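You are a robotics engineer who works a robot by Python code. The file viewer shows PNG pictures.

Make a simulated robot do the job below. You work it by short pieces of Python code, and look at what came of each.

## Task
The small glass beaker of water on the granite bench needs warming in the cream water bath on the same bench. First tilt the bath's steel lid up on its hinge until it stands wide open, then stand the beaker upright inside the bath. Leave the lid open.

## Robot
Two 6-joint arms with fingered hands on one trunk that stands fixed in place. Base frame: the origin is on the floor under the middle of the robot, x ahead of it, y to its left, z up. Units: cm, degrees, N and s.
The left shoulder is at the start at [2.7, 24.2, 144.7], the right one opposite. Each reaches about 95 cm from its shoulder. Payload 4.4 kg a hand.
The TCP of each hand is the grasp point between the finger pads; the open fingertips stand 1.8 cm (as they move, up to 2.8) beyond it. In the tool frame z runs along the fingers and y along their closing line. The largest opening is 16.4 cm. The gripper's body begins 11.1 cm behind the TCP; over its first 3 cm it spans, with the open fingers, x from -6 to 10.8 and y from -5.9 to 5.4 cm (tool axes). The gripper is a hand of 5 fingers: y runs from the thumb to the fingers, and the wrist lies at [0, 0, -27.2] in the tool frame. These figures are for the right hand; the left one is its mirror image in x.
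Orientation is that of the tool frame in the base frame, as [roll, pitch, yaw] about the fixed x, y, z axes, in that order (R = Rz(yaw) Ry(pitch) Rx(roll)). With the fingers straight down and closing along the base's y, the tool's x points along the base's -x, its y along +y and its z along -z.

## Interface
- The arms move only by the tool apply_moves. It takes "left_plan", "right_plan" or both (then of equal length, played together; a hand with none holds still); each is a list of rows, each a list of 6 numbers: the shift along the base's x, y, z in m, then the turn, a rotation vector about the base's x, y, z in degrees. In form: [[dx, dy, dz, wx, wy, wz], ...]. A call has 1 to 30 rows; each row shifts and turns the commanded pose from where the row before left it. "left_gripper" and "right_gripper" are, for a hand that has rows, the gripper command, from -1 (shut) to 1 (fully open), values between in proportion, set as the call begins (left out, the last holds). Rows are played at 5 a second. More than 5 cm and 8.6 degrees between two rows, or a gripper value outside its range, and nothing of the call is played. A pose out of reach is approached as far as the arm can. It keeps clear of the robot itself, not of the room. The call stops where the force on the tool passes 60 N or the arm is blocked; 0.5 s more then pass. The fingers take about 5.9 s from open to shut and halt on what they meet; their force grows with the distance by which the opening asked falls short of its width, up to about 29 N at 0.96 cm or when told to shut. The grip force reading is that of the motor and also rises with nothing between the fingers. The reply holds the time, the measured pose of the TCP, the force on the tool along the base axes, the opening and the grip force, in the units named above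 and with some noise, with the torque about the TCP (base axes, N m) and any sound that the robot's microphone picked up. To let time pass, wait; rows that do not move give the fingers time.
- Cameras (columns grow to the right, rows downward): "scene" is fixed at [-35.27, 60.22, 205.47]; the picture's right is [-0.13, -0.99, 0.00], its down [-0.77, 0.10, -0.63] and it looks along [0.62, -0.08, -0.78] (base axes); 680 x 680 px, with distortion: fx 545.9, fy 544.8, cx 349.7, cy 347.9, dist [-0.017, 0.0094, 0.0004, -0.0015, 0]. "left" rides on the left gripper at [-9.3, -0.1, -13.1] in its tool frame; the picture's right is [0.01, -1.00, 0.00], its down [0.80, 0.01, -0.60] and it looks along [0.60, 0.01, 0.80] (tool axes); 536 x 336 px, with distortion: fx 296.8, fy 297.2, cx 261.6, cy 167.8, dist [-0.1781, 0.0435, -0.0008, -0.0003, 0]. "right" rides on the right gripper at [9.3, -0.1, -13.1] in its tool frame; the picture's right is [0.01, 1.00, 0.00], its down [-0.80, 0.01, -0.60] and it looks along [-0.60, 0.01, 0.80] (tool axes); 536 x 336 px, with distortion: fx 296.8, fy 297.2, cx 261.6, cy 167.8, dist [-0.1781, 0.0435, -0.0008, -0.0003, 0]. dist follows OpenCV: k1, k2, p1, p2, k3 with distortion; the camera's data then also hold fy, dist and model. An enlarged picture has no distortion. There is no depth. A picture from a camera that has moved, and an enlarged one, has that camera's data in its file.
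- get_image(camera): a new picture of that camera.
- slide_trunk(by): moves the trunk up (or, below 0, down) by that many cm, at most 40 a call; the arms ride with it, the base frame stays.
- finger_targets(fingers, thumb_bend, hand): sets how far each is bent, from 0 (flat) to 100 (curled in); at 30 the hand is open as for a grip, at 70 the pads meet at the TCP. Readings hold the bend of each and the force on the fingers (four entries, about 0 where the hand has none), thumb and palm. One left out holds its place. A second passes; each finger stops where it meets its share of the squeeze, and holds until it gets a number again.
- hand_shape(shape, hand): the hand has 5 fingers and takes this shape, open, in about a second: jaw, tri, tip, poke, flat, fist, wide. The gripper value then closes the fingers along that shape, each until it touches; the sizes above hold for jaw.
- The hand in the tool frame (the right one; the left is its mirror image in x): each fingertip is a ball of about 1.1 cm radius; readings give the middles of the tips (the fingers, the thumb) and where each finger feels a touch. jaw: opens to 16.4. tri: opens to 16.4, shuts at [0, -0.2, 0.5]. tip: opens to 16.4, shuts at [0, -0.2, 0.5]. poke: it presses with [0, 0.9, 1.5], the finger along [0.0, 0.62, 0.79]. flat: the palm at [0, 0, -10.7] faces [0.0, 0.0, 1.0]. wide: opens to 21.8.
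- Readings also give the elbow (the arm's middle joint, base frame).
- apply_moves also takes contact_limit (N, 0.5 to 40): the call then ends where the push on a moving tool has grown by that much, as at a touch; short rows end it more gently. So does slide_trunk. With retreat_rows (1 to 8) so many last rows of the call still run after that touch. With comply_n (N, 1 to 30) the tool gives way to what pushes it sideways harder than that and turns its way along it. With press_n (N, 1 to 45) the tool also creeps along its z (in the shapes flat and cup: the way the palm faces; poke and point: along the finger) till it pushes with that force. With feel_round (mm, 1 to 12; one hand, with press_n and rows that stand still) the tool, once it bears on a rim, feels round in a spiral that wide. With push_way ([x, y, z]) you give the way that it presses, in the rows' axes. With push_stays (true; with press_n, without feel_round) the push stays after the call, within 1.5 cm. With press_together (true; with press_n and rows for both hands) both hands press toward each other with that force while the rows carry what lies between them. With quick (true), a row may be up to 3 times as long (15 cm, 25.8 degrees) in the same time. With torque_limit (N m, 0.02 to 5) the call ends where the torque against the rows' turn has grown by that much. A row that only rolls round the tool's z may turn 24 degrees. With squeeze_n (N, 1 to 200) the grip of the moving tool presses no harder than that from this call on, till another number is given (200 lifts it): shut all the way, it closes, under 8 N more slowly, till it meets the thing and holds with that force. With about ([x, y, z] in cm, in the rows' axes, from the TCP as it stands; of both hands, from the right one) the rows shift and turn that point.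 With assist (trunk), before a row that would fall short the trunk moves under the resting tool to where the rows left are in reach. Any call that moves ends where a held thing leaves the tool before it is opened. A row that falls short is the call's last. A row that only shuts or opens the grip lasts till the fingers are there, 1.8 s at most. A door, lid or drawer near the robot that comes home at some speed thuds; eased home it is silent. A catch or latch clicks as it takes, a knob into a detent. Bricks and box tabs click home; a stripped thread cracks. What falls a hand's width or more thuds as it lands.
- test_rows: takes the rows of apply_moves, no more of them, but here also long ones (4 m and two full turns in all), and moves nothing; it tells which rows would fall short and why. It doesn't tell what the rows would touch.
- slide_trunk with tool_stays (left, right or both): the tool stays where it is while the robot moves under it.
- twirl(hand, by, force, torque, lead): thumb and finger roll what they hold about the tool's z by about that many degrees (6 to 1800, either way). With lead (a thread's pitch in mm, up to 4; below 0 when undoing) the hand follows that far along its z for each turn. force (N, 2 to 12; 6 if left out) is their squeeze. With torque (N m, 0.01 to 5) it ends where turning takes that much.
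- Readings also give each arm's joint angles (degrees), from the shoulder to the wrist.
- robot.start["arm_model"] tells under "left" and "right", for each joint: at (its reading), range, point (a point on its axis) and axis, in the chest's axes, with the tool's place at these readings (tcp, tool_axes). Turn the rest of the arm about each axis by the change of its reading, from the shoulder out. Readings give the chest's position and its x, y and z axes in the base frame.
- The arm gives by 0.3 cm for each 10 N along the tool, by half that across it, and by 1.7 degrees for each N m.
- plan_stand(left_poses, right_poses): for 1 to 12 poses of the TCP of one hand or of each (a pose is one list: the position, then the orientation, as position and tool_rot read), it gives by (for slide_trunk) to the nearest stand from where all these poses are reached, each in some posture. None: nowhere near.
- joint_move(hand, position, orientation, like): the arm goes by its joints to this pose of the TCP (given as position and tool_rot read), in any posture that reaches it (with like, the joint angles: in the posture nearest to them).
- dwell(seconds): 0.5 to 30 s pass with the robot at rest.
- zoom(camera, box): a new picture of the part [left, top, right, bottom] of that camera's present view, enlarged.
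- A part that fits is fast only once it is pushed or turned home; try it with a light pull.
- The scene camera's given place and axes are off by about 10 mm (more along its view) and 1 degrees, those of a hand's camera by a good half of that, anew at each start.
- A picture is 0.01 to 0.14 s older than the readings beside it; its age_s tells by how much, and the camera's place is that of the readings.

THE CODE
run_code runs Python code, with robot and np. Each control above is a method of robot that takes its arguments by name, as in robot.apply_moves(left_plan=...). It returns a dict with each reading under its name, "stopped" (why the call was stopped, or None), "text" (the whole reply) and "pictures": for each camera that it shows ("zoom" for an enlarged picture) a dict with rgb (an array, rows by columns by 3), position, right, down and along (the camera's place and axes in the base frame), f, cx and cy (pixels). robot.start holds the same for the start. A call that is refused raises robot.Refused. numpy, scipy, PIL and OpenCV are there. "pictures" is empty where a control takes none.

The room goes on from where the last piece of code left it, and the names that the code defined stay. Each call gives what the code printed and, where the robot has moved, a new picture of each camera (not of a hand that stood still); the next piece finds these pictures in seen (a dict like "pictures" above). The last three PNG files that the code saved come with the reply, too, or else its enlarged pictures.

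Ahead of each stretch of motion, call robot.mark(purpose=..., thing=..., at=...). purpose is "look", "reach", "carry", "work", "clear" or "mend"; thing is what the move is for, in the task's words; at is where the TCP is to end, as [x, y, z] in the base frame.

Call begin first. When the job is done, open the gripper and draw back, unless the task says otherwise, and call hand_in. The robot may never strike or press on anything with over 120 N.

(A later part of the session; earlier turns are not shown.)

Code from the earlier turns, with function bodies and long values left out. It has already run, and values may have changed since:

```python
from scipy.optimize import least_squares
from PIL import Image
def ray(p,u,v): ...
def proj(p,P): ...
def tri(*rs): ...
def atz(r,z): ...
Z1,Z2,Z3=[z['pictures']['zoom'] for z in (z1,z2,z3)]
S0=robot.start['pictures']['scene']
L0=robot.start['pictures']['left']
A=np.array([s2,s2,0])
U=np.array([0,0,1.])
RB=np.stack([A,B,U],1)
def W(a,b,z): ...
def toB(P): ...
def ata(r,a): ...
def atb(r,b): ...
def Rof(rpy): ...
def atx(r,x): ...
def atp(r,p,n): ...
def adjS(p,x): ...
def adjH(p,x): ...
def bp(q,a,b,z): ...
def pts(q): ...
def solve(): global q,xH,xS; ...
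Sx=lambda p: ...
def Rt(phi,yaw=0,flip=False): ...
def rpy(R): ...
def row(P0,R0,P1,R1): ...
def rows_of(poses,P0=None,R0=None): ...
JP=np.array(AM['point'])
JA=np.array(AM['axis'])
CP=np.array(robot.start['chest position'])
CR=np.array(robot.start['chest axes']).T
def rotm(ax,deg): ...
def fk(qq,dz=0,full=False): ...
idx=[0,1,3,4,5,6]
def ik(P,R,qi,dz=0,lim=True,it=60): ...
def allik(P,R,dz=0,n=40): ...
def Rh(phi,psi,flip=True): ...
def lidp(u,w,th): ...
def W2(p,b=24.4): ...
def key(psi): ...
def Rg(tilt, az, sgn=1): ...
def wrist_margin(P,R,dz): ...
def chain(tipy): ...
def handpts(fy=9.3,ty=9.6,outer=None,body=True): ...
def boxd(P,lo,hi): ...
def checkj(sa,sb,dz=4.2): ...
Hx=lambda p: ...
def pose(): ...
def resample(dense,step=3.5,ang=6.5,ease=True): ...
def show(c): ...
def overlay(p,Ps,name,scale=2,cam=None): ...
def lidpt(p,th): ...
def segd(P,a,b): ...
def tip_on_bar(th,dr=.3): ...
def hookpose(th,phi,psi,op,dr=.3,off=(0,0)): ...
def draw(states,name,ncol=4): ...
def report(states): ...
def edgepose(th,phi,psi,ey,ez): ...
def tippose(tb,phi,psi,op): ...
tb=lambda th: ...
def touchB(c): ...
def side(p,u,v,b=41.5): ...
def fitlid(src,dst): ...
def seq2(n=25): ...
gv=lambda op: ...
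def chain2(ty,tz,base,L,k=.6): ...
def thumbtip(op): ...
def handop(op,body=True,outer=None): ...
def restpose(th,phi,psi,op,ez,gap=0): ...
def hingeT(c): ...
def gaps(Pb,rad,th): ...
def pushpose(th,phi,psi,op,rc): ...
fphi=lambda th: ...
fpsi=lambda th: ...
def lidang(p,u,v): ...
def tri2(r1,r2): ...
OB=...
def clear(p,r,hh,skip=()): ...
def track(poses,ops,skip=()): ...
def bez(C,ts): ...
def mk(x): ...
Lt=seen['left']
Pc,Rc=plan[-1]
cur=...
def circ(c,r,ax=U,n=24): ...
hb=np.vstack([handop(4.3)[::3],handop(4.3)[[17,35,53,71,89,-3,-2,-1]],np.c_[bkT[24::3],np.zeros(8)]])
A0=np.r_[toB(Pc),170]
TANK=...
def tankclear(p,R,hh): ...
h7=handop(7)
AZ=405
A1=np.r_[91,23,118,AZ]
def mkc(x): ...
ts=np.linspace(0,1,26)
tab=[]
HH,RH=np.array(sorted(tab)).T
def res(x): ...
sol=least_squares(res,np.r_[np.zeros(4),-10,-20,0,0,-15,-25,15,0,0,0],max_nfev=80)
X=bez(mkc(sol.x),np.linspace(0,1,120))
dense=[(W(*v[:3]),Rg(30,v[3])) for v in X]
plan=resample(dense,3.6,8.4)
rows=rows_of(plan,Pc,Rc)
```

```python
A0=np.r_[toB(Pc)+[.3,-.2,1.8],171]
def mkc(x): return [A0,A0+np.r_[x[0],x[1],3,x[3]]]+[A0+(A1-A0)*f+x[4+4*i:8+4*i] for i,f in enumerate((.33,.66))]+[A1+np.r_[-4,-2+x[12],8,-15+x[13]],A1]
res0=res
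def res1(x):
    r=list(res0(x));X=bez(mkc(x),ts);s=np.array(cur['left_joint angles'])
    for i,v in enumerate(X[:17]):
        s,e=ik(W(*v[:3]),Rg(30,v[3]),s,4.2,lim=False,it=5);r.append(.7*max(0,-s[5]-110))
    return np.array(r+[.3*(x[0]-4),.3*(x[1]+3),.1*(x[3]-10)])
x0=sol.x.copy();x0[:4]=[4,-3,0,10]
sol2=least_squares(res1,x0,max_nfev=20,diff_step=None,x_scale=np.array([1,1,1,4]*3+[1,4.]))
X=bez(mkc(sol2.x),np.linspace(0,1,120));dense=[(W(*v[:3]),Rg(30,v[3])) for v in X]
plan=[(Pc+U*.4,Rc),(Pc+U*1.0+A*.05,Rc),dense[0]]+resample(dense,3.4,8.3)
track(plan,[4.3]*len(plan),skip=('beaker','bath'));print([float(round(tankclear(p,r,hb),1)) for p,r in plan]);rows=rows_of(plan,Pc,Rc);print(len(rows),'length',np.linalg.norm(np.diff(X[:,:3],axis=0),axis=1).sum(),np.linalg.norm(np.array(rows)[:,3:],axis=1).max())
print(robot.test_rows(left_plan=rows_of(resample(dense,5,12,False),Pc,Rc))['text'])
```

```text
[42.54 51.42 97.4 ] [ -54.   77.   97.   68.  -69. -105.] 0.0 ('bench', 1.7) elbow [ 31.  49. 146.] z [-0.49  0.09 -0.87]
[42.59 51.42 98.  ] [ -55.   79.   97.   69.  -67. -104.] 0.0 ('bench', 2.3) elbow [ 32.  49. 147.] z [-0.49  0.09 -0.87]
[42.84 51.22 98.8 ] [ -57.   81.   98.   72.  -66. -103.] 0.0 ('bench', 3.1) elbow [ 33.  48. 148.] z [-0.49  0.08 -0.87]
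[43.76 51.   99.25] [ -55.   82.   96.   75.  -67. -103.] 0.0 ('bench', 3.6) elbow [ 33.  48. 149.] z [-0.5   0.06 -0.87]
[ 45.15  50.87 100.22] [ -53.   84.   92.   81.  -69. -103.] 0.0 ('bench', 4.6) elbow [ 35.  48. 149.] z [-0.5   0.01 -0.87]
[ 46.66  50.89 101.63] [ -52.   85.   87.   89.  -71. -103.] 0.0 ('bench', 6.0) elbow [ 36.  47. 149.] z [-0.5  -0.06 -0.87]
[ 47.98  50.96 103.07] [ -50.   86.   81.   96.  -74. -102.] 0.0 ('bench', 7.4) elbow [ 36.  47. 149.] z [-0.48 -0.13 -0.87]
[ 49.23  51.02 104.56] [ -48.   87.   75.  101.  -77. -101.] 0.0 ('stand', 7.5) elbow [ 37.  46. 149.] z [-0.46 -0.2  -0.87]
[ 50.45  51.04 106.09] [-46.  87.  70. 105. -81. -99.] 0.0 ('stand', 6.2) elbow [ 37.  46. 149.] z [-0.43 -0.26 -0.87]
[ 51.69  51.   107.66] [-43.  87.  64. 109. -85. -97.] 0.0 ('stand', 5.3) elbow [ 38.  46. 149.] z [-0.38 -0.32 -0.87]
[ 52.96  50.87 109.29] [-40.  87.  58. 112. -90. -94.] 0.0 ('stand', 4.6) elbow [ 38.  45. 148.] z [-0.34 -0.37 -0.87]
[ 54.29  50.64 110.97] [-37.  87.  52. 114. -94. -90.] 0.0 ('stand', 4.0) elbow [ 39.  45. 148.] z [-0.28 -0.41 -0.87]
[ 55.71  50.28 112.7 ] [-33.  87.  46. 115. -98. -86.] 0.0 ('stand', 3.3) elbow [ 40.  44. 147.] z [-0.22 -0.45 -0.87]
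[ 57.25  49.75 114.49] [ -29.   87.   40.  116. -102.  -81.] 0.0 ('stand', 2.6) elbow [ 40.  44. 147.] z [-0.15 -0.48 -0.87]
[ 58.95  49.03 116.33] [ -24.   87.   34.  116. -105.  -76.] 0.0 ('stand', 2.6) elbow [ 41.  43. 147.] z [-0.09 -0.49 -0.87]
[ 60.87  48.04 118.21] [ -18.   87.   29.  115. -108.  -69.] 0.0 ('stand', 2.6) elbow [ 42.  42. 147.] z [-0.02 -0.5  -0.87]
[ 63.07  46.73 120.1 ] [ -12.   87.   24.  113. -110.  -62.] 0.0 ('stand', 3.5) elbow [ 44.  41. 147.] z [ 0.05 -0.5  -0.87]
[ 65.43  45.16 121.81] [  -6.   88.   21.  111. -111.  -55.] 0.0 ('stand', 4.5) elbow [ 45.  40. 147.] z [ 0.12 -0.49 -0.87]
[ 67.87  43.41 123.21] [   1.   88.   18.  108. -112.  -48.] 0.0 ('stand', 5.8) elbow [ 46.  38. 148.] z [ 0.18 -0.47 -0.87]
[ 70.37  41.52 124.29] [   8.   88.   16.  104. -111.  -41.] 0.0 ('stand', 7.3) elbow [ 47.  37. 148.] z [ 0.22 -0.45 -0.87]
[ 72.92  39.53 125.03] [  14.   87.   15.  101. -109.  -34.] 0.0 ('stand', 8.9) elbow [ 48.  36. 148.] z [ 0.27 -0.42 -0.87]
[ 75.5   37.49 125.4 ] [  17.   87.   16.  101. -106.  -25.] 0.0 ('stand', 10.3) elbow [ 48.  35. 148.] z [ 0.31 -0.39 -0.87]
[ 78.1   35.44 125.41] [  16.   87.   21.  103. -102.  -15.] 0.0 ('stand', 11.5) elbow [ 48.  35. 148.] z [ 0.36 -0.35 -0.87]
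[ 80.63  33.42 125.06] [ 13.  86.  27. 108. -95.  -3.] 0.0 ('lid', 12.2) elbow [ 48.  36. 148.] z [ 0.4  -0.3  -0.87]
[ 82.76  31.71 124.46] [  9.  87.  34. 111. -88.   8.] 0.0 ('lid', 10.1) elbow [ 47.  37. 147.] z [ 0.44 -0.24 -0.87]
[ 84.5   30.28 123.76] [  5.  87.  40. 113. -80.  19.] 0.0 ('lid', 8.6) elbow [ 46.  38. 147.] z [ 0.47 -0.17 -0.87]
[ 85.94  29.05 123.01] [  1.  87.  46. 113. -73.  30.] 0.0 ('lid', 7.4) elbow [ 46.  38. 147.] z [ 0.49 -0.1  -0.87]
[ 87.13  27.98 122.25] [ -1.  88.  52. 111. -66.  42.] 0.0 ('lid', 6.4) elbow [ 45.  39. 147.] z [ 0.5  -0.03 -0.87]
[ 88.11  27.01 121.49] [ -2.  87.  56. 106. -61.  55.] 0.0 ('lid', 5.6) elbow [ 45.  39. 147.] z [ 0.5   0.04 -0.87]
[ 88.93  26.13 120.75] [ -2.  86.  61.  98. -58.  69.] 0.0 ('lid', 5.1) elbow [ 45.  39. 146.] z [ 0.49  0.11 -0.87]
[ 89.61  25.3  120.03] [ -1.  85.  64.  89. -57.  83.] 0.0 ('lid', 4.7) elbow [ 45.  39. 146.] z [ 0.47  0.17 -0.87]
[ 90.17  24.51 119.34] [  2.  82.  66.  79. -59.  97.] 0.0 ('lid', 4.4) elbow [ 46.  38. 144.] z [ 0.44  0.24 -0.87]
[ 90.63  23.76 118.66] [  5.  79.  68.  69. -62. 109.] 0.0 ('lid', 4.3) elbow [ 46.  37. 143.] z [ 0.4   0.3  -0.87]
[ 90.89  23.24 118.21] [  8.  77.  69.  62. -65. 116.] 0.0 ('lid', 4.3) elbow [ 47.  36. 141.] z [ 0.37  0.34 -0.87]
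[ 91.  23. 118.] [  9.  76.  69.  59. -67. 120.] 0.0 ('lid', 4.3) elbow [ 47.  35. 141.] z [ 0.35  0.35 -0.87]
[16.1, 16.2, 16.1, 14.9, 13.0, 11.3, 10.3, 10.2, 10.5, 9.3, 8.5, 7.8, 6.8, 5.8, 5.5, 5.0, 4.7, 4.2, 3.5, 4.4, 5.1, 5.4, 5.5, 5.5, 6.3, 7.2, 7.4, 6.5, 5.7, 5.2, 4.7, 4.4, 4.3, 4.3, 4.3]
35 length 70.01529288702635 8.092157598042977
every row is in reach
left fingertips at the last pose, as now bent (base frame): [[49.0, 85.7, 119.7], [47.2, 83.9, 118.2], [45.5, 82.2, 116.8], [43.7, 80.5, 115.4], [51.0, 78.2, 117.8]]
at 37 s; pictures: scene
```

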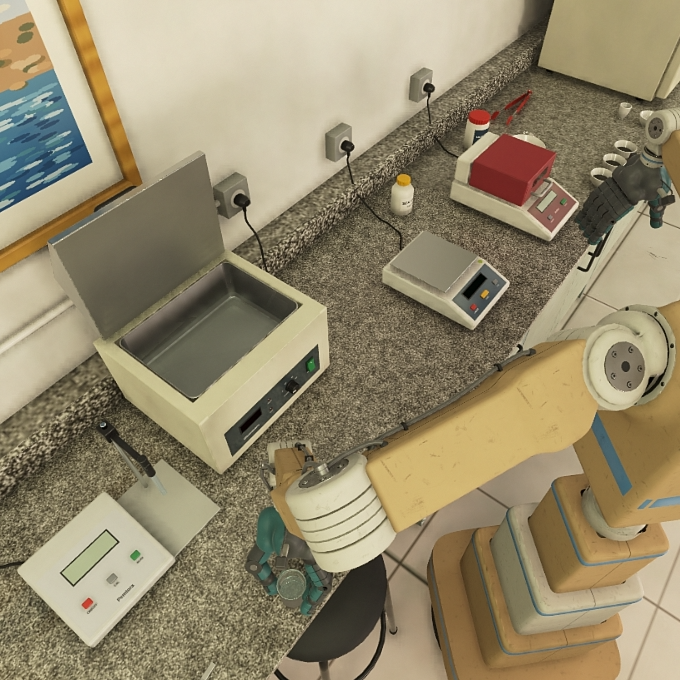

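```python
def res2(x):
    r=list(res0(x));X=bez(mkc(x),ts);s=np.array(cur['left_joint angles'])
    for i,v in enumerate(X[:20]):
        p,R=W(*v[:3]),Rg(30,v[3]);s,e=ik(p,R,s,4.2,lim=False,it=5);r.append(.8*max(0,-s[5]-112));r.append(.4*max(0,36-s[3]))
        r.append(3*max(0,8-(boxd((hb[:,:3]@R.T+p)@RB,*OB['stand'])-hb[:,3]).min()))
    return np.array(r+[.3*(x[0]-4),.3*(x[1]+3),.1*(x[3]-10)])
sols=[]
for x0 in(np.r_[4,-3,0,10,sol.x[4:]],np.r_[2,-6,0,15,-15,-25,-3,0,-20,-35,12,10,-3,0]):
    so=least_squares(res2,x0,max_nfev=25,x_scale=np.array([1,1,1,4]*3+[1,4.]));sols.append(so);X=bez(mkc(so.x),np.linspace(0,1,120));print(so.cost,np.linalg.norm(np.diff(X[:,:3],axis=0),axis=1).sum(),X[::20])
sol2=min(sols,key=lambda s:s.cost)
X=bez(mkc(sol2.x),np.linspace(0,1,120));dense=[(W(*v[:3]),Rg(30,v[3])) for v in X]
plan=[(Pc+U*.4,Rc),(Pc+U*1.0+A*.05,Rc),dense[0]]+resample(dense,3.4,8.3)
track(plan,[4.3]*len(plan),skip=('beaker','bath'));print([float(round(tankclear(p,r,hb),1)) for p,r in plan]);rows=rows_of(plan,Pc,Rc);print(len(rows),np.linalg.norm(np.array(rows)[:,3:],axis=1).max())
print(robot.test_rows(left_plan=rows_of(resample(dense,5,12,False),Pc,Rc))['text'])
```

```text
108.34584391007222 71.10890774903919 [[ 42.84  51.22  98.8  171.  ]
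 [ 50.95  41.57 104.87 187.82]
 [ 58.33  31.55 114.36 213.14]
 [ 64.75  26.95 122.47 244.65]
 [ 72.74  25.52 125.97 283.03]
 [ 83.23  23.66 123.79 333.91]]
108.56761279458306 70.32739034456903 [[ 42.84  51.22  98.8  171.  ]
 [ 50.43  42.51 104.29 186.17]
 [ 57.59  32.82 113.1  208.52]
 [ 63.45  27.61 121.19 237.88]
 [ 71.22  25.56 125.2  276.62]
 [ 82.45  23.78 123.59 330.54]]
[42.54 51.42 97.4 ] [ -54.   77.   97.   68.  -69. -105.] 0.0 ('bench', 1.7) elbow [ 31.  49. 146.] z [-0.49  0.09 -0.87]
[42.59 51.42 98.  ] [ -55.   79.   97.   69.  -67. -104.] 0.0 ('bench', 2.3) elbow [ 32.  49. 147.] z [-0.49  0.09 -0.87]
[42.84 51.22 98.8 ] [ -57.   81.   98.   72.  -66. -103.] 0.0 ('bench', 3.1) elbow [ 33.  48. 148.] z [-0.49  0.08 -0.87]
[43.69 50.59 99.16] [ -55.   82.   97.   74.  -67. -103.] 0.0 ('bench', 3.5) elbow [ 33.  48. 148.] z [-0.5   0.07 -0.87]
[ 45.26  49.05 100.04] [ -52.   83.   96.   77.  -70. -102.] 0.0 ('bench', 4.4) elbow [ 35.  48. 148.] z [-0.5   0.04 -0.87]
[ 47.23  46.68 101.45] [-48.  85.  95.  81. -74. -99.] 0.0 ('bench', 5.8) elbow [ 36.  47. 148.] z [-0.5   0.01 -0.87]
[ 49.04  44.27 102.99] [-44.  86.  93.  85. -78. -96.] 0.0 ('bench', 7.3) elbow [ 37.  46. 148.] z [-0.5  -0.03 -0.87]
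[ 50.75  41.87 104.66] [-40.  87.  92.  88. -82. -93.] 0.0 ('bench', 9.0) elbow [ 38.  45. 148.] z [-0.5  -0.06 -0.87]
[ 52.39  39.51 106.46] [-35.  87.  90.  91. -87. -90.] 0.0 ('bench', 10.8) elbow [ 39.  44. 148.] z [-0.49 -0.1  -0.87]
[ 53.98  37.22 108.38] [-30.  87.  88.  93. -91. -86.] 0.0 ('bench', 12.7) elbow [ 40.  44. 148.] z [-0.48 -0.14 -0.87]
[ 55.55  35.04 110.44] [-25.  87.  85.  96. -96. -82.] 0.0 ('knob', 11.5) elbow [ 41.  43. 147.] z [-0.46 -0.19 -0.87]
[ 57.13  32.99 112.62] [ -20.   87.   82.   98. -100.  -77.] 0.0 ('knob', 10.3) elbow [ 42.  42. 147.] z [-0.44 -0.24 -0.87]
[ 58.74  31.11 114.94] [ -15.   87.   79.  100. -104.  -71.] 0.0 ('knob', 9.7) elbow [ 43.  41. 147.] z [-0.41 -0.29 -0.87]
[ 60.43  29.46 117.35] [ -10.   87.   75.  102. -107.  -65.] 0.0 ('knob', 10.0) elbow [ 44.  40. 147.] z [-0.37 -0.34 -0.87]
[ 62.09  28.22 119.57] [  -6.   87.   70.  104. -110.  -59.] 0.0 ('knob', 11.2) elbow [ 45.  40. 147.] z [-0.31 -0.39 -0.87]
[ 63.71  27.36 121.45] [  -2.   87.   66.  106. -111.  -53.] 0.0 ('knob', 12.7) elbow [ 45.  39. 147.] z [-0.25 -0.43 -0.87]
[ 65.33  26.77 122.98] [   1.   87.   61.  107. -112.  -47.] 0.0 ('knob', 14.2) elbow [ 46.  38. 147.] z [-0.19 -0.46 -0.87]
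[ 66.99  26.36 124.18] [   4.   87.   57.  108. -112.  -41.] 0.0 ('knob', 15.4) elbow [ 46.  38. 147.] z [-0.12 -0.48 -0.87]
[ 68.69  26.07 125.05] [   6.   87.   53.  108. -112.  -36.] 0.0 ('knob', 16.3) elbow [ 47.  37. 147.] z [-0.05 -0.5  -0.87]
[ 70.44  25.82 125.62] [   8.   87.   50.  108. -110.  -30.] 0.0 ('lid', 16.5) elbow [ 47.  37. 147.] z [ 0.02 -0.5  -0.87]
[ 72.23  25.59 125.93] [  10.   86.   47.  108. -108.  -24.] 0.0 ('lid', 16.3) elbow [ 47.  37. 147.] z [ 0.09 -0.49 -0.87]
[ 74.04  25.34 126.  ] [  11.   86.   45.  109. -105.  -18.] 0.0 ('lid', 15.8) elbow [ 47.  36. 147.] z [ 0.16 -0.47 -0.87]
[ 75.85  25.07 125.88] [  11.   86.   44.  110. -102.  -11.] 0.0 ('lid', 15.3) elbow [ 47.  36. 147.] z [ 0.23 -0.44 -0.87]
[ 77.63  24.77 125.59] [ 10.  86.  45. 111. -97.  -4.] 0.0 ('lid', 14.3) elbow [ 47.  37. 147.] z [ 0.29 -0.41 -0.87]
[ 79.36  24.45 125.18] [  8.  87.  46. 112. -92.   3.] 0.0 ('lid', 13.4) elbow [ 47.  37. 147.] z [ 0.35 -0.36 -0.87]
[ 81.02  24.12 124.66] [  6.  87.  48. 113. -86.  11.] 0.0 ('lid', 11.8) elbow [ 47.  37. 147.] z [ 0.39 -0.31 -0.87]
[ 82.58  23.8  124.07] [  4.  87.  51. 114. -80.  20.] 0.0 ('lid', 10.3) elbow [ 46.  38. 147.] z [ 0.43 -0.25 -0.87]
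[ 84.05  23.49 123.42] [  2.  87.  54. 113. -74.  29.] 0.0 ('lid', 9.0) elbow [ 46.  38. 147.] z [ 0.47 -0.18 -0.87]
[ 85.39  23.22 122.74] [  0.  87.  57. 111. -69.  39.] 0.0 ('lid', 7.9) elbow [ 46.  38. 147.] z [ 0.49 -0.11 -0.87]
[ 86.61  22.99 122.04] [ -1.  87.  60. 107. -64.  50.] 0.0 ('lid', 6.9) elbow [ 46.  39. 147.] z [ 0.5  -0.04 -0.87]
[ 87.69  22.81 121.34] [ -1.  86.  62. 101. -61.  62.] 0.0 ('lid', 6.0) elbow [ 45.  39. 146.] z [ 0.5   0.03 -0.87]
[ 88.63  22.69 120.64] [  0.  85.  65.  93. -59.  74.] 0.0 ('lid', 5.4) elbow [ 46.  38. 146.] z [ 0.49  0.1  -0.87]
[ 89.43  22.65 119.95] [  2.  83.  67.  85. -59.  87.] 0.0 ('lid', 4.9) elbow [ 46.  38. 145.] z [ 0.47  0.17 -0.87]
[ 90.09  22.68 119.28] [  4.  81.  68.  76. -60.  99.] 0.0 ('lid', 4.5) elbow [ 46.  37. 143.] z [ 0.44  0.24 -0.87]
[ 90.61  22.79 118.64] [  6.  78.  69.  67. -63. 110.] 0.0 ('lid', 4.3) elbow [ 47.  36. 142.] z [ 0.4   0.3  -0.87]
[ 90.89  22.93 118.2 ] [  8.  76.  69.  62. -65. 117.] 0.0 ('lid', 4.3) elbow [ 47.  36. 141.] z [ 0.37  0.34 -0.87]
[ 91.  23. 118.] [  9.  76.  69.  59. -67. 120.] 0.0 ('lid', 4.3) elbow [ 47.  35. 141.] z [ 0.35  0.35 -0.87]
[16.1, 16.2, 16.1, 15.1, 13.1, 10.8, 8.6, 6.7, 5.4, 5.0, 5.8, 6.9, 6.1, 5.1, 4.3, 3.9, 4.3, 4.7, 5.1, 5.7, 6.0, 6.1, 5.9, 5.6, 5.3, 5.3, 5.9, 6.6, 7.5, 7.0, 6.1, 5.5, 4.9, 4.5, 4.3, 4.3, 4.3]
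37 8.270005500908896
every row is in reach
left fingertips at the last pose, as now bent (base frame): [[49.0, 85.7, 119.7], [47.2, 84.0, 118.2], [45.5, 82.2, 116.8], [43.7, 80.5, 115.4], [51.0, 78.3, 117.8]]
at 37 s; pictures: scene
```

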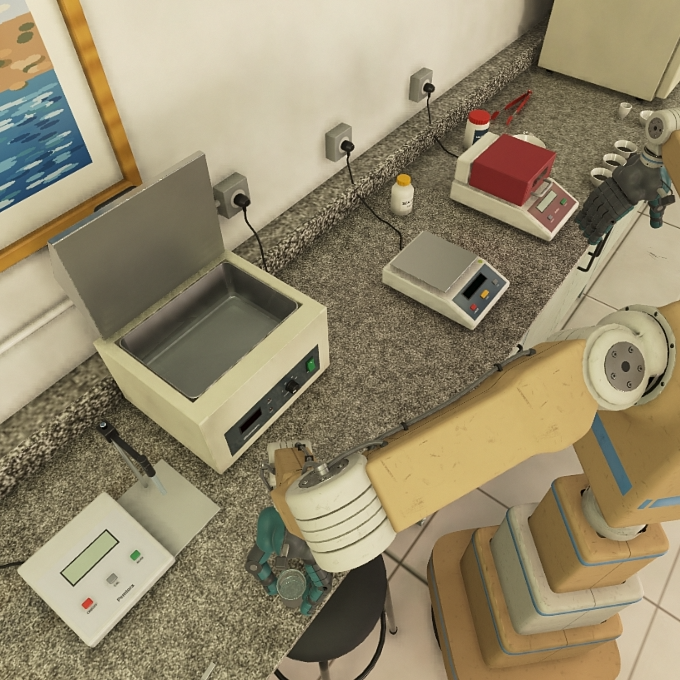

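```python
k=24
planA=[(Pc+U*.4,Rc),(Pc+U*1.0+A*.05,Rc),dense[0]]+resample(dense[:k+1],3.4,8.3);planB=resample(dense[k:],3.5,8.4);print(len(planA),len(planB))
rowsB=rows_of(planB,*planA[-1]);print(np.linalg.norm(np.array(rowsB)[:,3:],axis=1).max())
robot.mark(purpose='carry',thing='the small glass beaker of water',at=[float(v) for v in W(91,23,108.5)])
cur=robot.apply_moves(left_plan=rows_of(planA,Pc,Rc));show(cur);Pc,Rc=planA[-1]
b1=robot.zoom(camera='left',box=[130,70,400,270])['pictures']['zoom']
u,v=proj(Sx(S0),pose()[0])[0];b2=robot.zoom(camera='scene',box=[int(u-65),int(v-65),int(u+65),int(v+65)])['pictures']['zoom']
```

```text
11 29
8.202537202454344
t 40.8 stopped None posB [ 52.76  39.15 106.73] rot [-179.8, 30.3, 12.3] F(B) [ 0.21  0.64 -1.  ] T [0.02, 0.03, 0.03]
 open 4.3 bend [60.0, 59.0] ff [0.1, 1.2, 6.9, 0.0, 8.2, 0.0] grip 10.3 q [-37.0, 89.6, 0.0, 91.5, 93.0, -84.8, -88.7] chest z 148.72
 tips tool [[-4.36, 3.07, 0.54], [-1.45, 3.06, 0.6], [1.39, 3.11, 0.57], [4.31, 3.05, 0.56], [0.0, -3.64, 0.31]]
 tips B [[47.7, 38.8, 108.5], [49.8, 37.4, 106.9], [51.8, 36.0, 105.5], [54.0, 34.7, 104.1], [54.6, 42.3, 106.5]]
{'left_touch': [None, [-1.02, 2.26, 0.37], [1.3, 2.27, 0.67], None, [0.1, -2.42, 0.2]], "left joints allow a turn about the tool's z of": [80.0, -260.0]}
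at 41 s; pictures: scene, left, 092_zoom.png, 093_zoom.png
```

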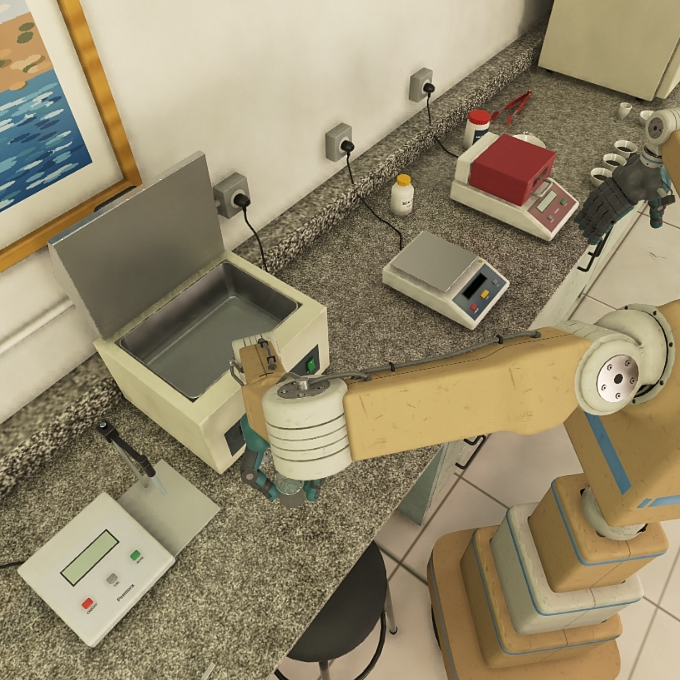

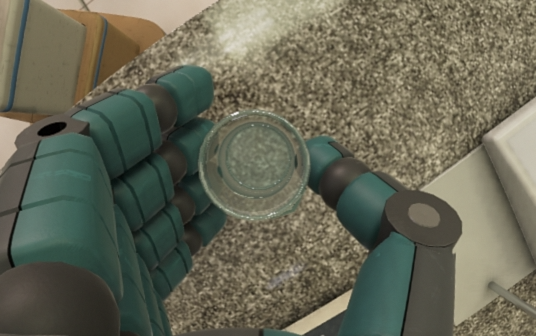

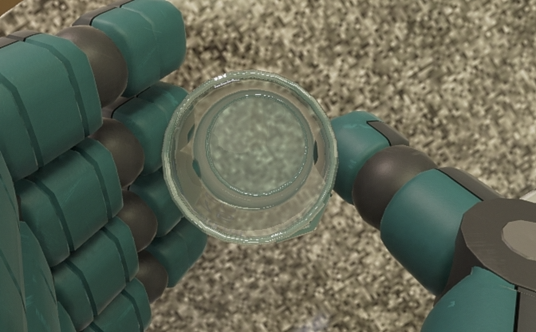

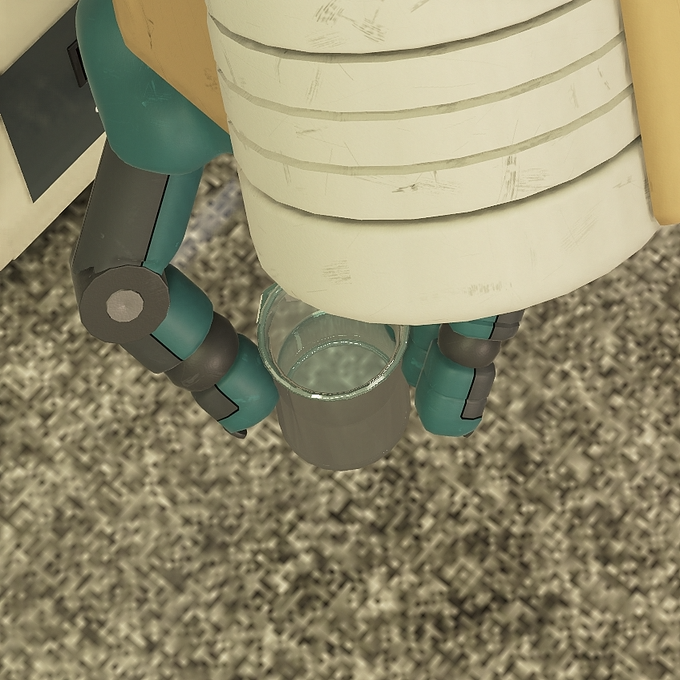

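```python
sp=atz(ray(Hx(seen['left']),285,272),92);print(toB(sp),proj(Sx(S0),sp),proj(Sx(Z1),sp),proj(Hx(L0),sp))
u,v=proj(Sx(Z1),sp)[0];Image.fromarray(Z1['rgb']).crop((int(u-60),int(v-60),int(u+60),int(v+60))).resize((480,480),Image.LANCZOS).save('stain_start.png')
tr=robot.test_rows(left_plan=rowsB)['text'];print(tr)
if tr.startswith('every row'):
    cur=robot.apply_moves(left_plan=rowsB);show(cur);Pc,Rc=planB[-1]
b1=robot.zoom(camera='left',box=[130,70,400,270])['pictures']['zoom'];Image.fromarray(b1['rgb']).save('b1.png')
b2=robot.zoom(camera='scene',box=[100,220,320,440])['pictures']['zoom'];Image.fromarray(b2['rgb']).save('b2.png')
```

```text
[65.68 34.38 92.  ] [[267.39 462.82]] [[489.82 608.2 ]] [[129.86  55.48]]
every row is in reach
left fingertips at the last pose, as now bent (base frame): [[49.0, 85.7, 119.7], [47.2, 84.0, 118.3], [45.5, 82.2, 116.9], [43.7, 80.5, 115.4], [51.0, 78.2, 117.9]]
t 47.1 stopped None posB [ 91.19  22.68 118.17] rot [180.0, 29.9, -135.2] F(B) [-0.42  0.42 -1.2 ] T [0.02, -0.01, 0.03]
 open 4.26 bend [61.0, 59.0] ff [0.0, 1.1, 6.9, 0.1, 8.2, 0.0] grip 9.7 q [6.5, 77.8, 0.0, 71.7, 61.1, -65.7, 122.0] chest z 148.65
 tips tool [[-4.36, 3.07, 0.54], [-1.45, 3.06, 0.6], [1.39, 3.11, 0.57], [4.31, 3.05, 0.56], [0.05, -3.63, 0.24]]
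 tips B [[95.2, 25.7, 119.9], [92.8, 25.7, 118.4], [90.3, 25.8, 117.0], [87.7, 25.7, 115.5], [91.3, 19.1, 117.9]]
{'left_touch': [None, [-0.93, 2.14, 0.41], [1.3, 2.13, 0.63], None, [0.09, -2.48, 0.33]], "left joints allow a turn about the tool's z of": [290.0, -50.0]}
at 47 s; pictures: scene, left, stain_start.png, b1.png, b2.png
```

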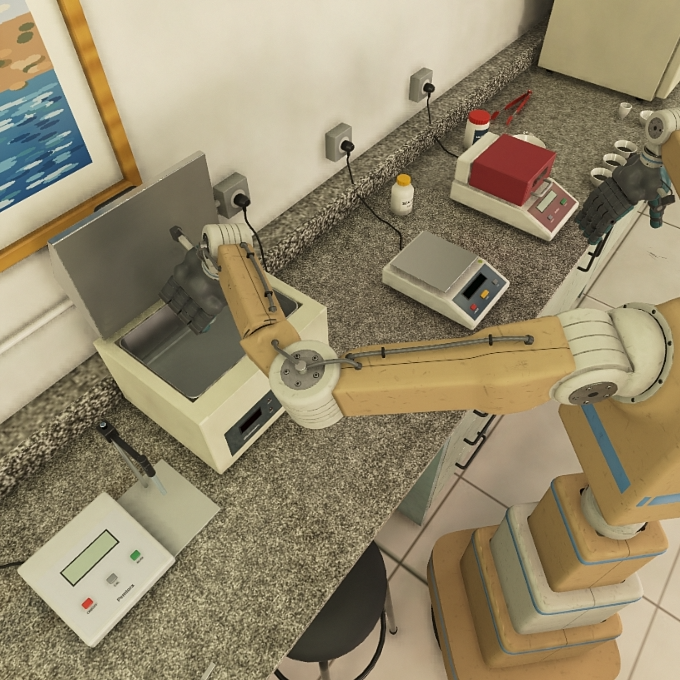

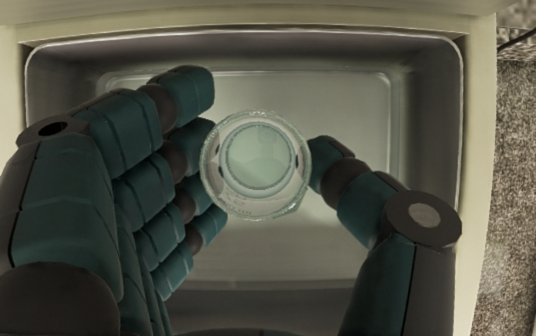

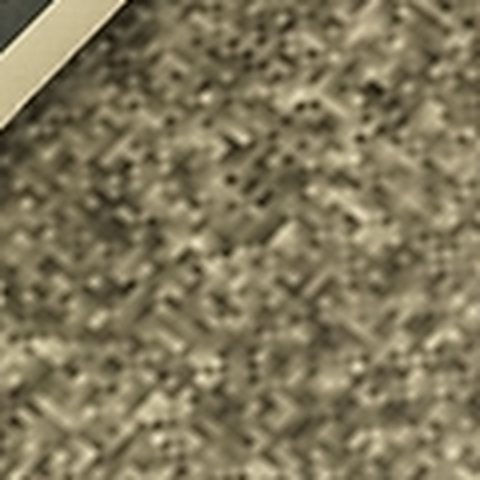

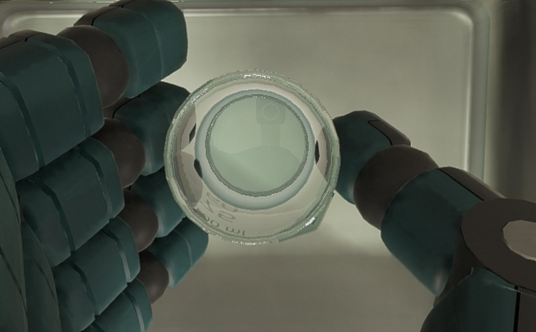

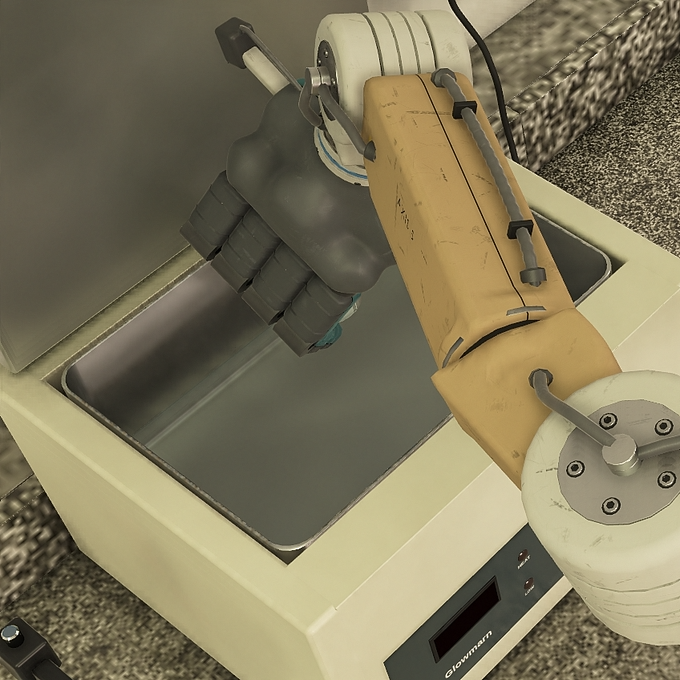

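```python
print('floor corner',[toB(tri(ray(Hx(seen['left']),*a),ray(Hx(Lt),*b))[0]) for a,b in[((386,74),(215,208)),((106,76),(228,29))]])
dn=lambda ds:[[0,0,-d/100,0,0,0] for d in ds]
cur=robot.apply_moves(left_plan=dn([.8,1.6,2,1.6,1.0]));print(cur['stopped'],toB(cur['left_position']),cur['left_contact_force'])
if cur['stopped'] is None and abs(cur['left_contact_force'][2]+1)<2:
    cur=robot.apply_moves(left_plan=dn([.5,.5,.4]+[.3]*11),contact_limit=3);show(cur)
b1=robot.zoom(camera='left',box=[130,70,400,270])['pictures']['zoom']
b2=robot.zoom(camera='scene',box=[100,220,320,440])['pictures']['zoom']
```

```text
floor corner [array([ 99.74,   8.85, 102.56]), array([ 99.83,  39.79, 102.54])]
None [ 91.41  22.87 111.02] [0.7, -0.4, -1.2]
t 51.6 stopped stopped in row 13 (left hand): the force on the tool changed by as much as was asked; the commanded pose now lies on the row's line, as far along as the tool got posB [ 91.17  22.77 107.34] rot [179.9, 30.1, -135.2] F(B) [0.14 0.85 0.1 ] T [0.04, 0.07, 0.03]
 open 4.25 bend [61.0, 59.0] ff [0.0, 1.2, 8.6, 0.1, 9.6, 0.0] grip 10.5 q [7.8, 65.4, 0.0, 64.0, 51.2, -58.8, 117.7] chest z 148.65
 tips tool [[-4.36, 3.07, 0.54], [-1.45, 3.06, 0.6], [1.39, 3.11, 0.57], [4.31, 3.05, 0.56], [0.0, -3.6, 0.37]]
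 tips B [[95.2, 25.8, 109.1], [92.7, 25.8, 107.6], [90.3, 25.9, 106.2], [87.7, 25.8, 104.7], [91.4, 19.2, 107.0]]
{'left_touch': [None, [-0.94, 2.23, 0.38], [1.27, 2.23, 0.64], None, [0.07, -2.49, 0.27]], "left joints allow a turn about the tool's z of": [280.0, -50.0], 'stopped in row 13 (left hand)': "the force on the tool changed by as much as was asked; the commanded pose now lies on the row's line, as far along as the tool got"}
at 52 s; pictures: scene, left, 102_zoom.png, 103_zoom.png
```

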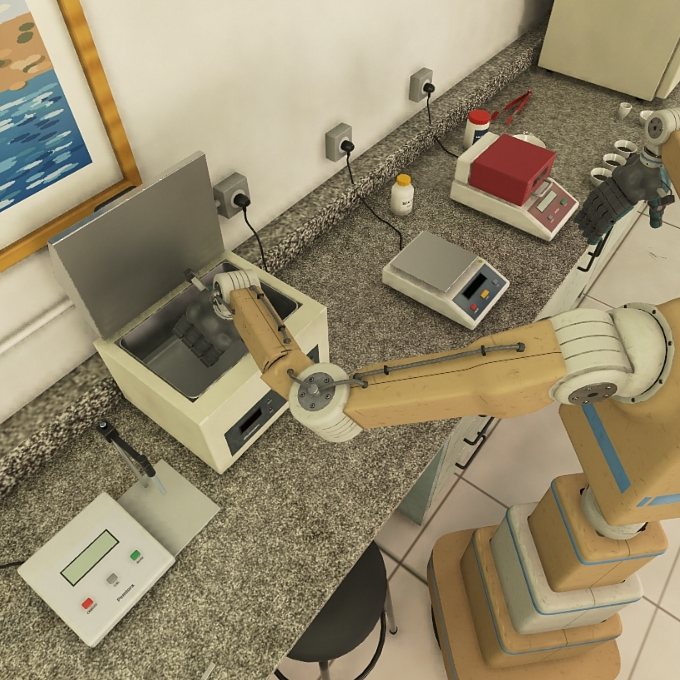

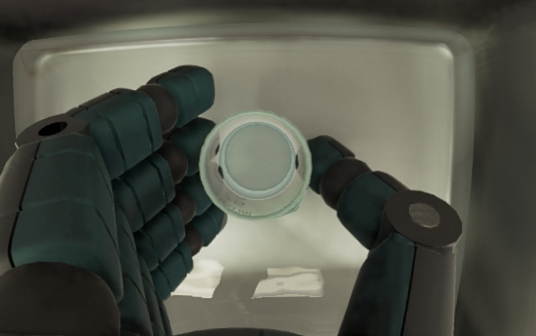

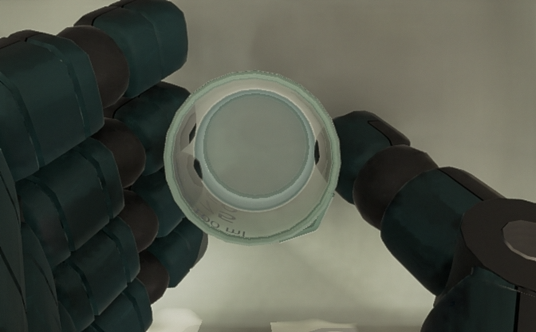

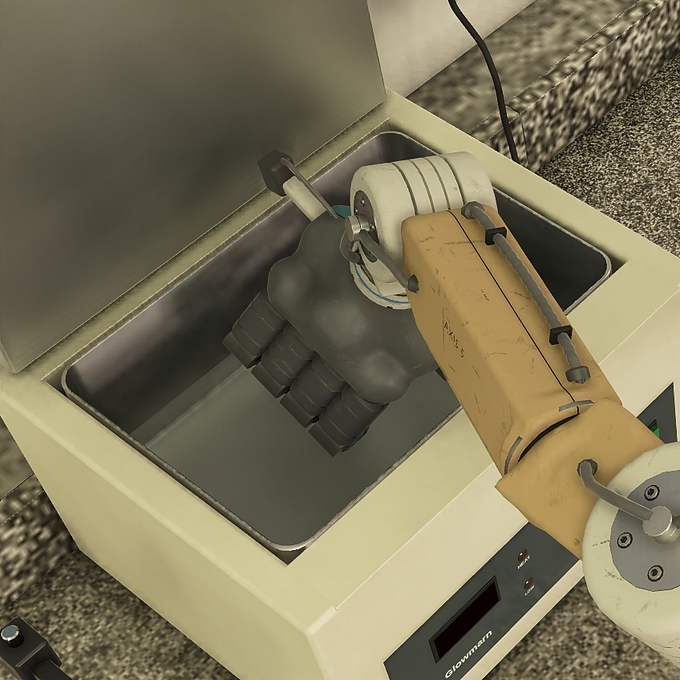

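```python
Pc,Rc=pose()
C=np.array([toB(Pc),toB(Pc)+[0,0,12],toB(Pc)+[-1,0,19],[81,13,129]])
dense=[(W(*v),Rc) for v in bez(C,np.linspace(0,1,40))];plan=resample(dense,3.3,8)
track(plan,[8]*len(plan),skip=('bath','beaker'));print([float(round(tankclear(p,r,handop(8)),1)) for p,r in plan]);rows=rows_of(plan,Pc,Rc)
tr=robot.test_rows(left_plan=rows)['text'];print(tr)
if tr.startswith('every row'):
    robot.mark(purpose='clear',thing='the small glass beaker of water',at=[float(v) for v in plan[-1][0]])
    cur=robot.apply_moves(left_plan=[[0]*6],left_gripper=gv(7.6));show(cur)
    if cur['left_opening']>7 and max(cur['left_finger forces'])<.6:
        cur=robot.apply_moves(left_plan=rows,left_gripper=gv(10));show(cur)
b2=robot.zoom(camera='scene',box=[150,290,270,410])['pictures']['zoom']
b3=robot.zoom(camera='scene',box=[40,140,380,480])['pictures']['zoom']
```

```text
[ 91.17  22.77 108.41] [ 11.  65.  61.  51. -60. 116.] 0.0 ('lid', 5.6) elbow [ 46.  33. 135.] z [ 0.35  0.35 -0.87]
[ 91.14  22.76 110.67] [ 10.  67.  64.  52. -62. 117.] 0.0 ('lid', 4.9) elbow [ 47.  33. 136.] z [ 0.35  0.35 -0.87]
[ 91.    22.69 113.89] [  9.  71.  67.  55. -64. 119.] 0.0 ('lid', 4.3) elbow [ 47.  34. 138.] z [ 0.35  0.35 -0.87]
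[ 90.67  22.48 117.09] [  9.  75.  70.  58. -66. 121.] 0.0 ('lid', 4.6) elbow [ 47.  35. 140.] z [ 0.35  0.35 -0.87]
[ 90.02  21.97 120.21] [  8.  78.  73.  61. -68. 123.] 0.0 ('lid', 5.3) elbow [ 47.  36. 142.] z [ 0.35  0.35 -0.87]
[ 88.89  20.98 123.06] [  6.  82.  77.  64. -70. 127.] 0.0 ('lid', 6.4) elbow [ 47.  37. 145.] z [ 0.35  0.35 -0.87]
[ 87.27  19.45 125.38] [  5.  86.  83.  66. -71. 131.] 0.0 ('lid', 8.0) elbow [ 46.  38. 147.] z [ 0.35  0.35 -0.87]
[ 85.32  17.5  127.05] [  3.  90.  88.  68. -72. 137.] 0.0 ('lid', 10.0) elbow [ 46.  38. 149.] z [ 0.35  0.35 -0.87]
[ 83.22  15.34 128.2 ] [  3.  92.  93.  69. -73. 142.] 0.0 ('lid', 12.1) elbow [ 46.  38. 150.] z [ 0.35  0.35 -0.87]
[ 81.71  13.76 128.78] [  3.  92.  97.  68. -75. 146.] 0.0 ('lid', 13.6) elbow [ 46.  38. 151.] z [ 0.35  0.35 -0.87]
[ 81.  13. 129.] [  4.  92.  99.  68. -76. 147.] 0.0 ('lid', 14.3) elbow [ 46.  38. 150.] z [ 0.35  0.35 -0.87]
[3.5, 3.7, 3.8, 4.6, 5.3, 6.4, 8.0, 9.9, 10.0, 10.2, 10.3]
every row is in reach
left fingertips at the last pose, as now bent (base frame): [[48.7, 71.6, 130.5], [46.9, 69.9, 129.1], [45.2, 68.1, 127.7], [43.4, 66.4, 126.2], [50.7, 64.1, 128.6]]
t 52.6 stopped None posB [ 91.15  22.76 107.31] rot [180.0, 30.1, -135.2] F(B) [-0.14  0.57 -0.1 ] T [-0.01, -0.01, -0.01]
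 open 7.46 bend [52.0, 52.0] ff [0.0, 0.0, 0.0, 0.0, 0.1, 0.0] grip 0.0 q [7.7, 65.4, 0.0, 64.0, 51.2, -58.7, 117.7] chest z 148.65
 tips tool [[-4.29, 4.88, 0.56], [-1.39, 4.84, 0.53], [1.35, 4.88, 0.66], [4.28, 4.89, 0.6], [-0.01, -5.19, 0.28]]
 tips B [[95.2, 27.6, 109.0], [92.6, 27.6, 107.5], [90.3, 27.6, 106.1], [87.8, 27.7, 104.6], [91.3, 17.6, 107.1]]
{'left_mean force': [0.23, 0.25, 0.32], 'right_mean force': [-0.26, 0.15, 0.04], "left joints allow a turn about the tool's z of": [280.0, -50.0]}
t 56.0 stopped None posB [ 81.11  13.12 128.83] rot [-179.8, 29.7, -134.9] F(B) [-0.42  0.14 -0.4 ] T [0.03, -0.01, 0.01]
 open 9.8 bend [46.0, 46.0] ff [0.1, 0.0, 0.0, 0.1, 0.0, 0.0] grip 0.0 q [-1.1, 98.3, 0.0, 100.3, 72.3, -70.8, 149.9] chest z 148.66
 tips tool [[-4.26, 6.19, 0.63], [-1.4, 6.1, 0.66], [1.42, 6.08, 0.55], [4.29, 6.19, 0.62], [0.02, -6.44, 0.26]]
 tips B [[85.1, 19.3, 130.4], [82.7, 19.2, 128.9], [80.2, 19.2, 127.6], [77.7, 19.3, 126.1], [81.2, 6.7, 128.6]]
{"left joints allow a turn about the tool's z of": [320.0, -20.0]}
at 56 s; pictures: scene, left, 108_zoom.png, 109_zoom.png
```

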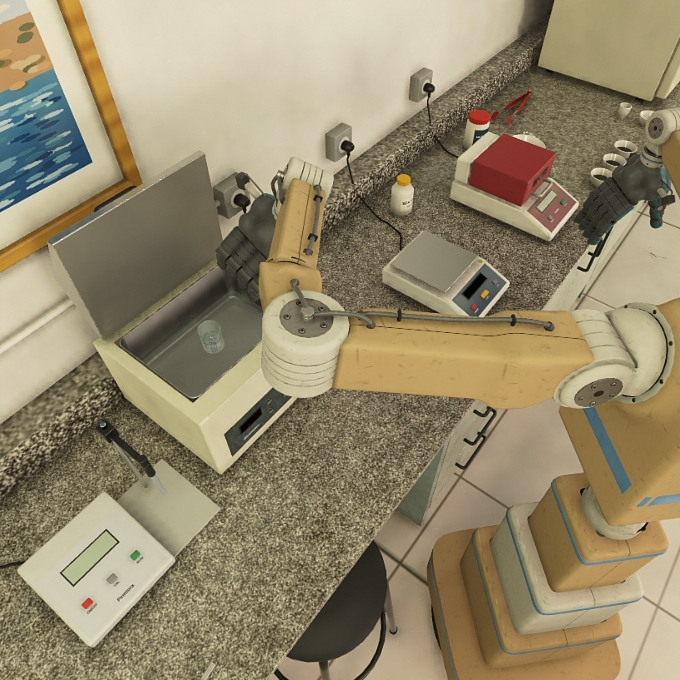

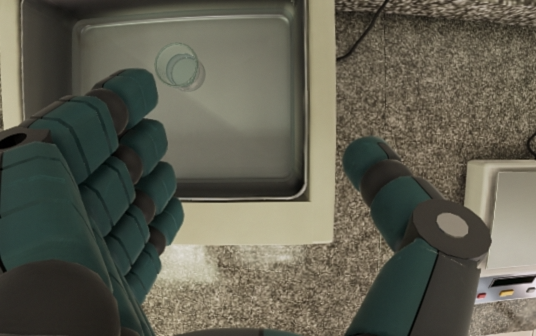

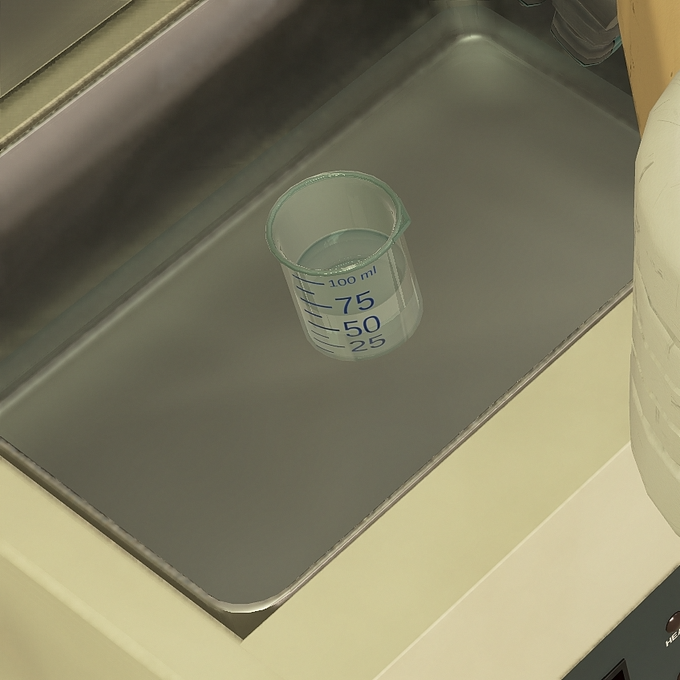

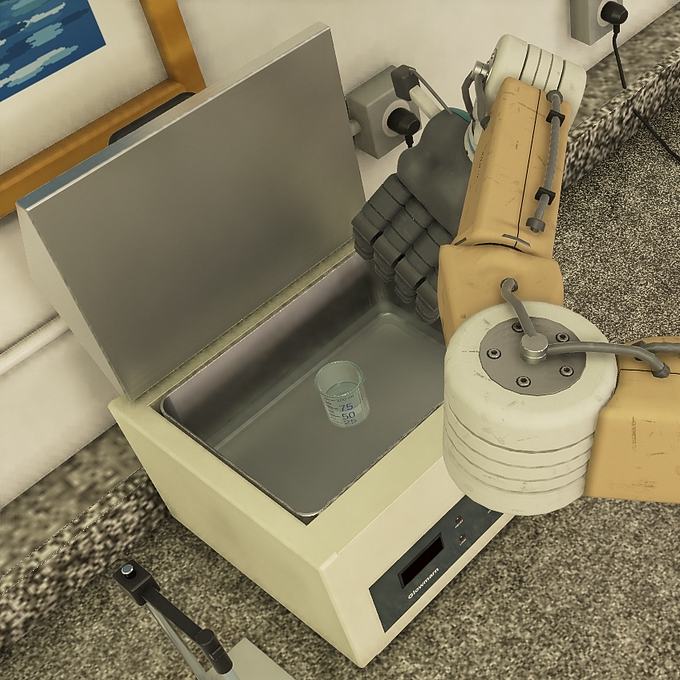

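Request:
hand_in()

```text
Handed in.
```

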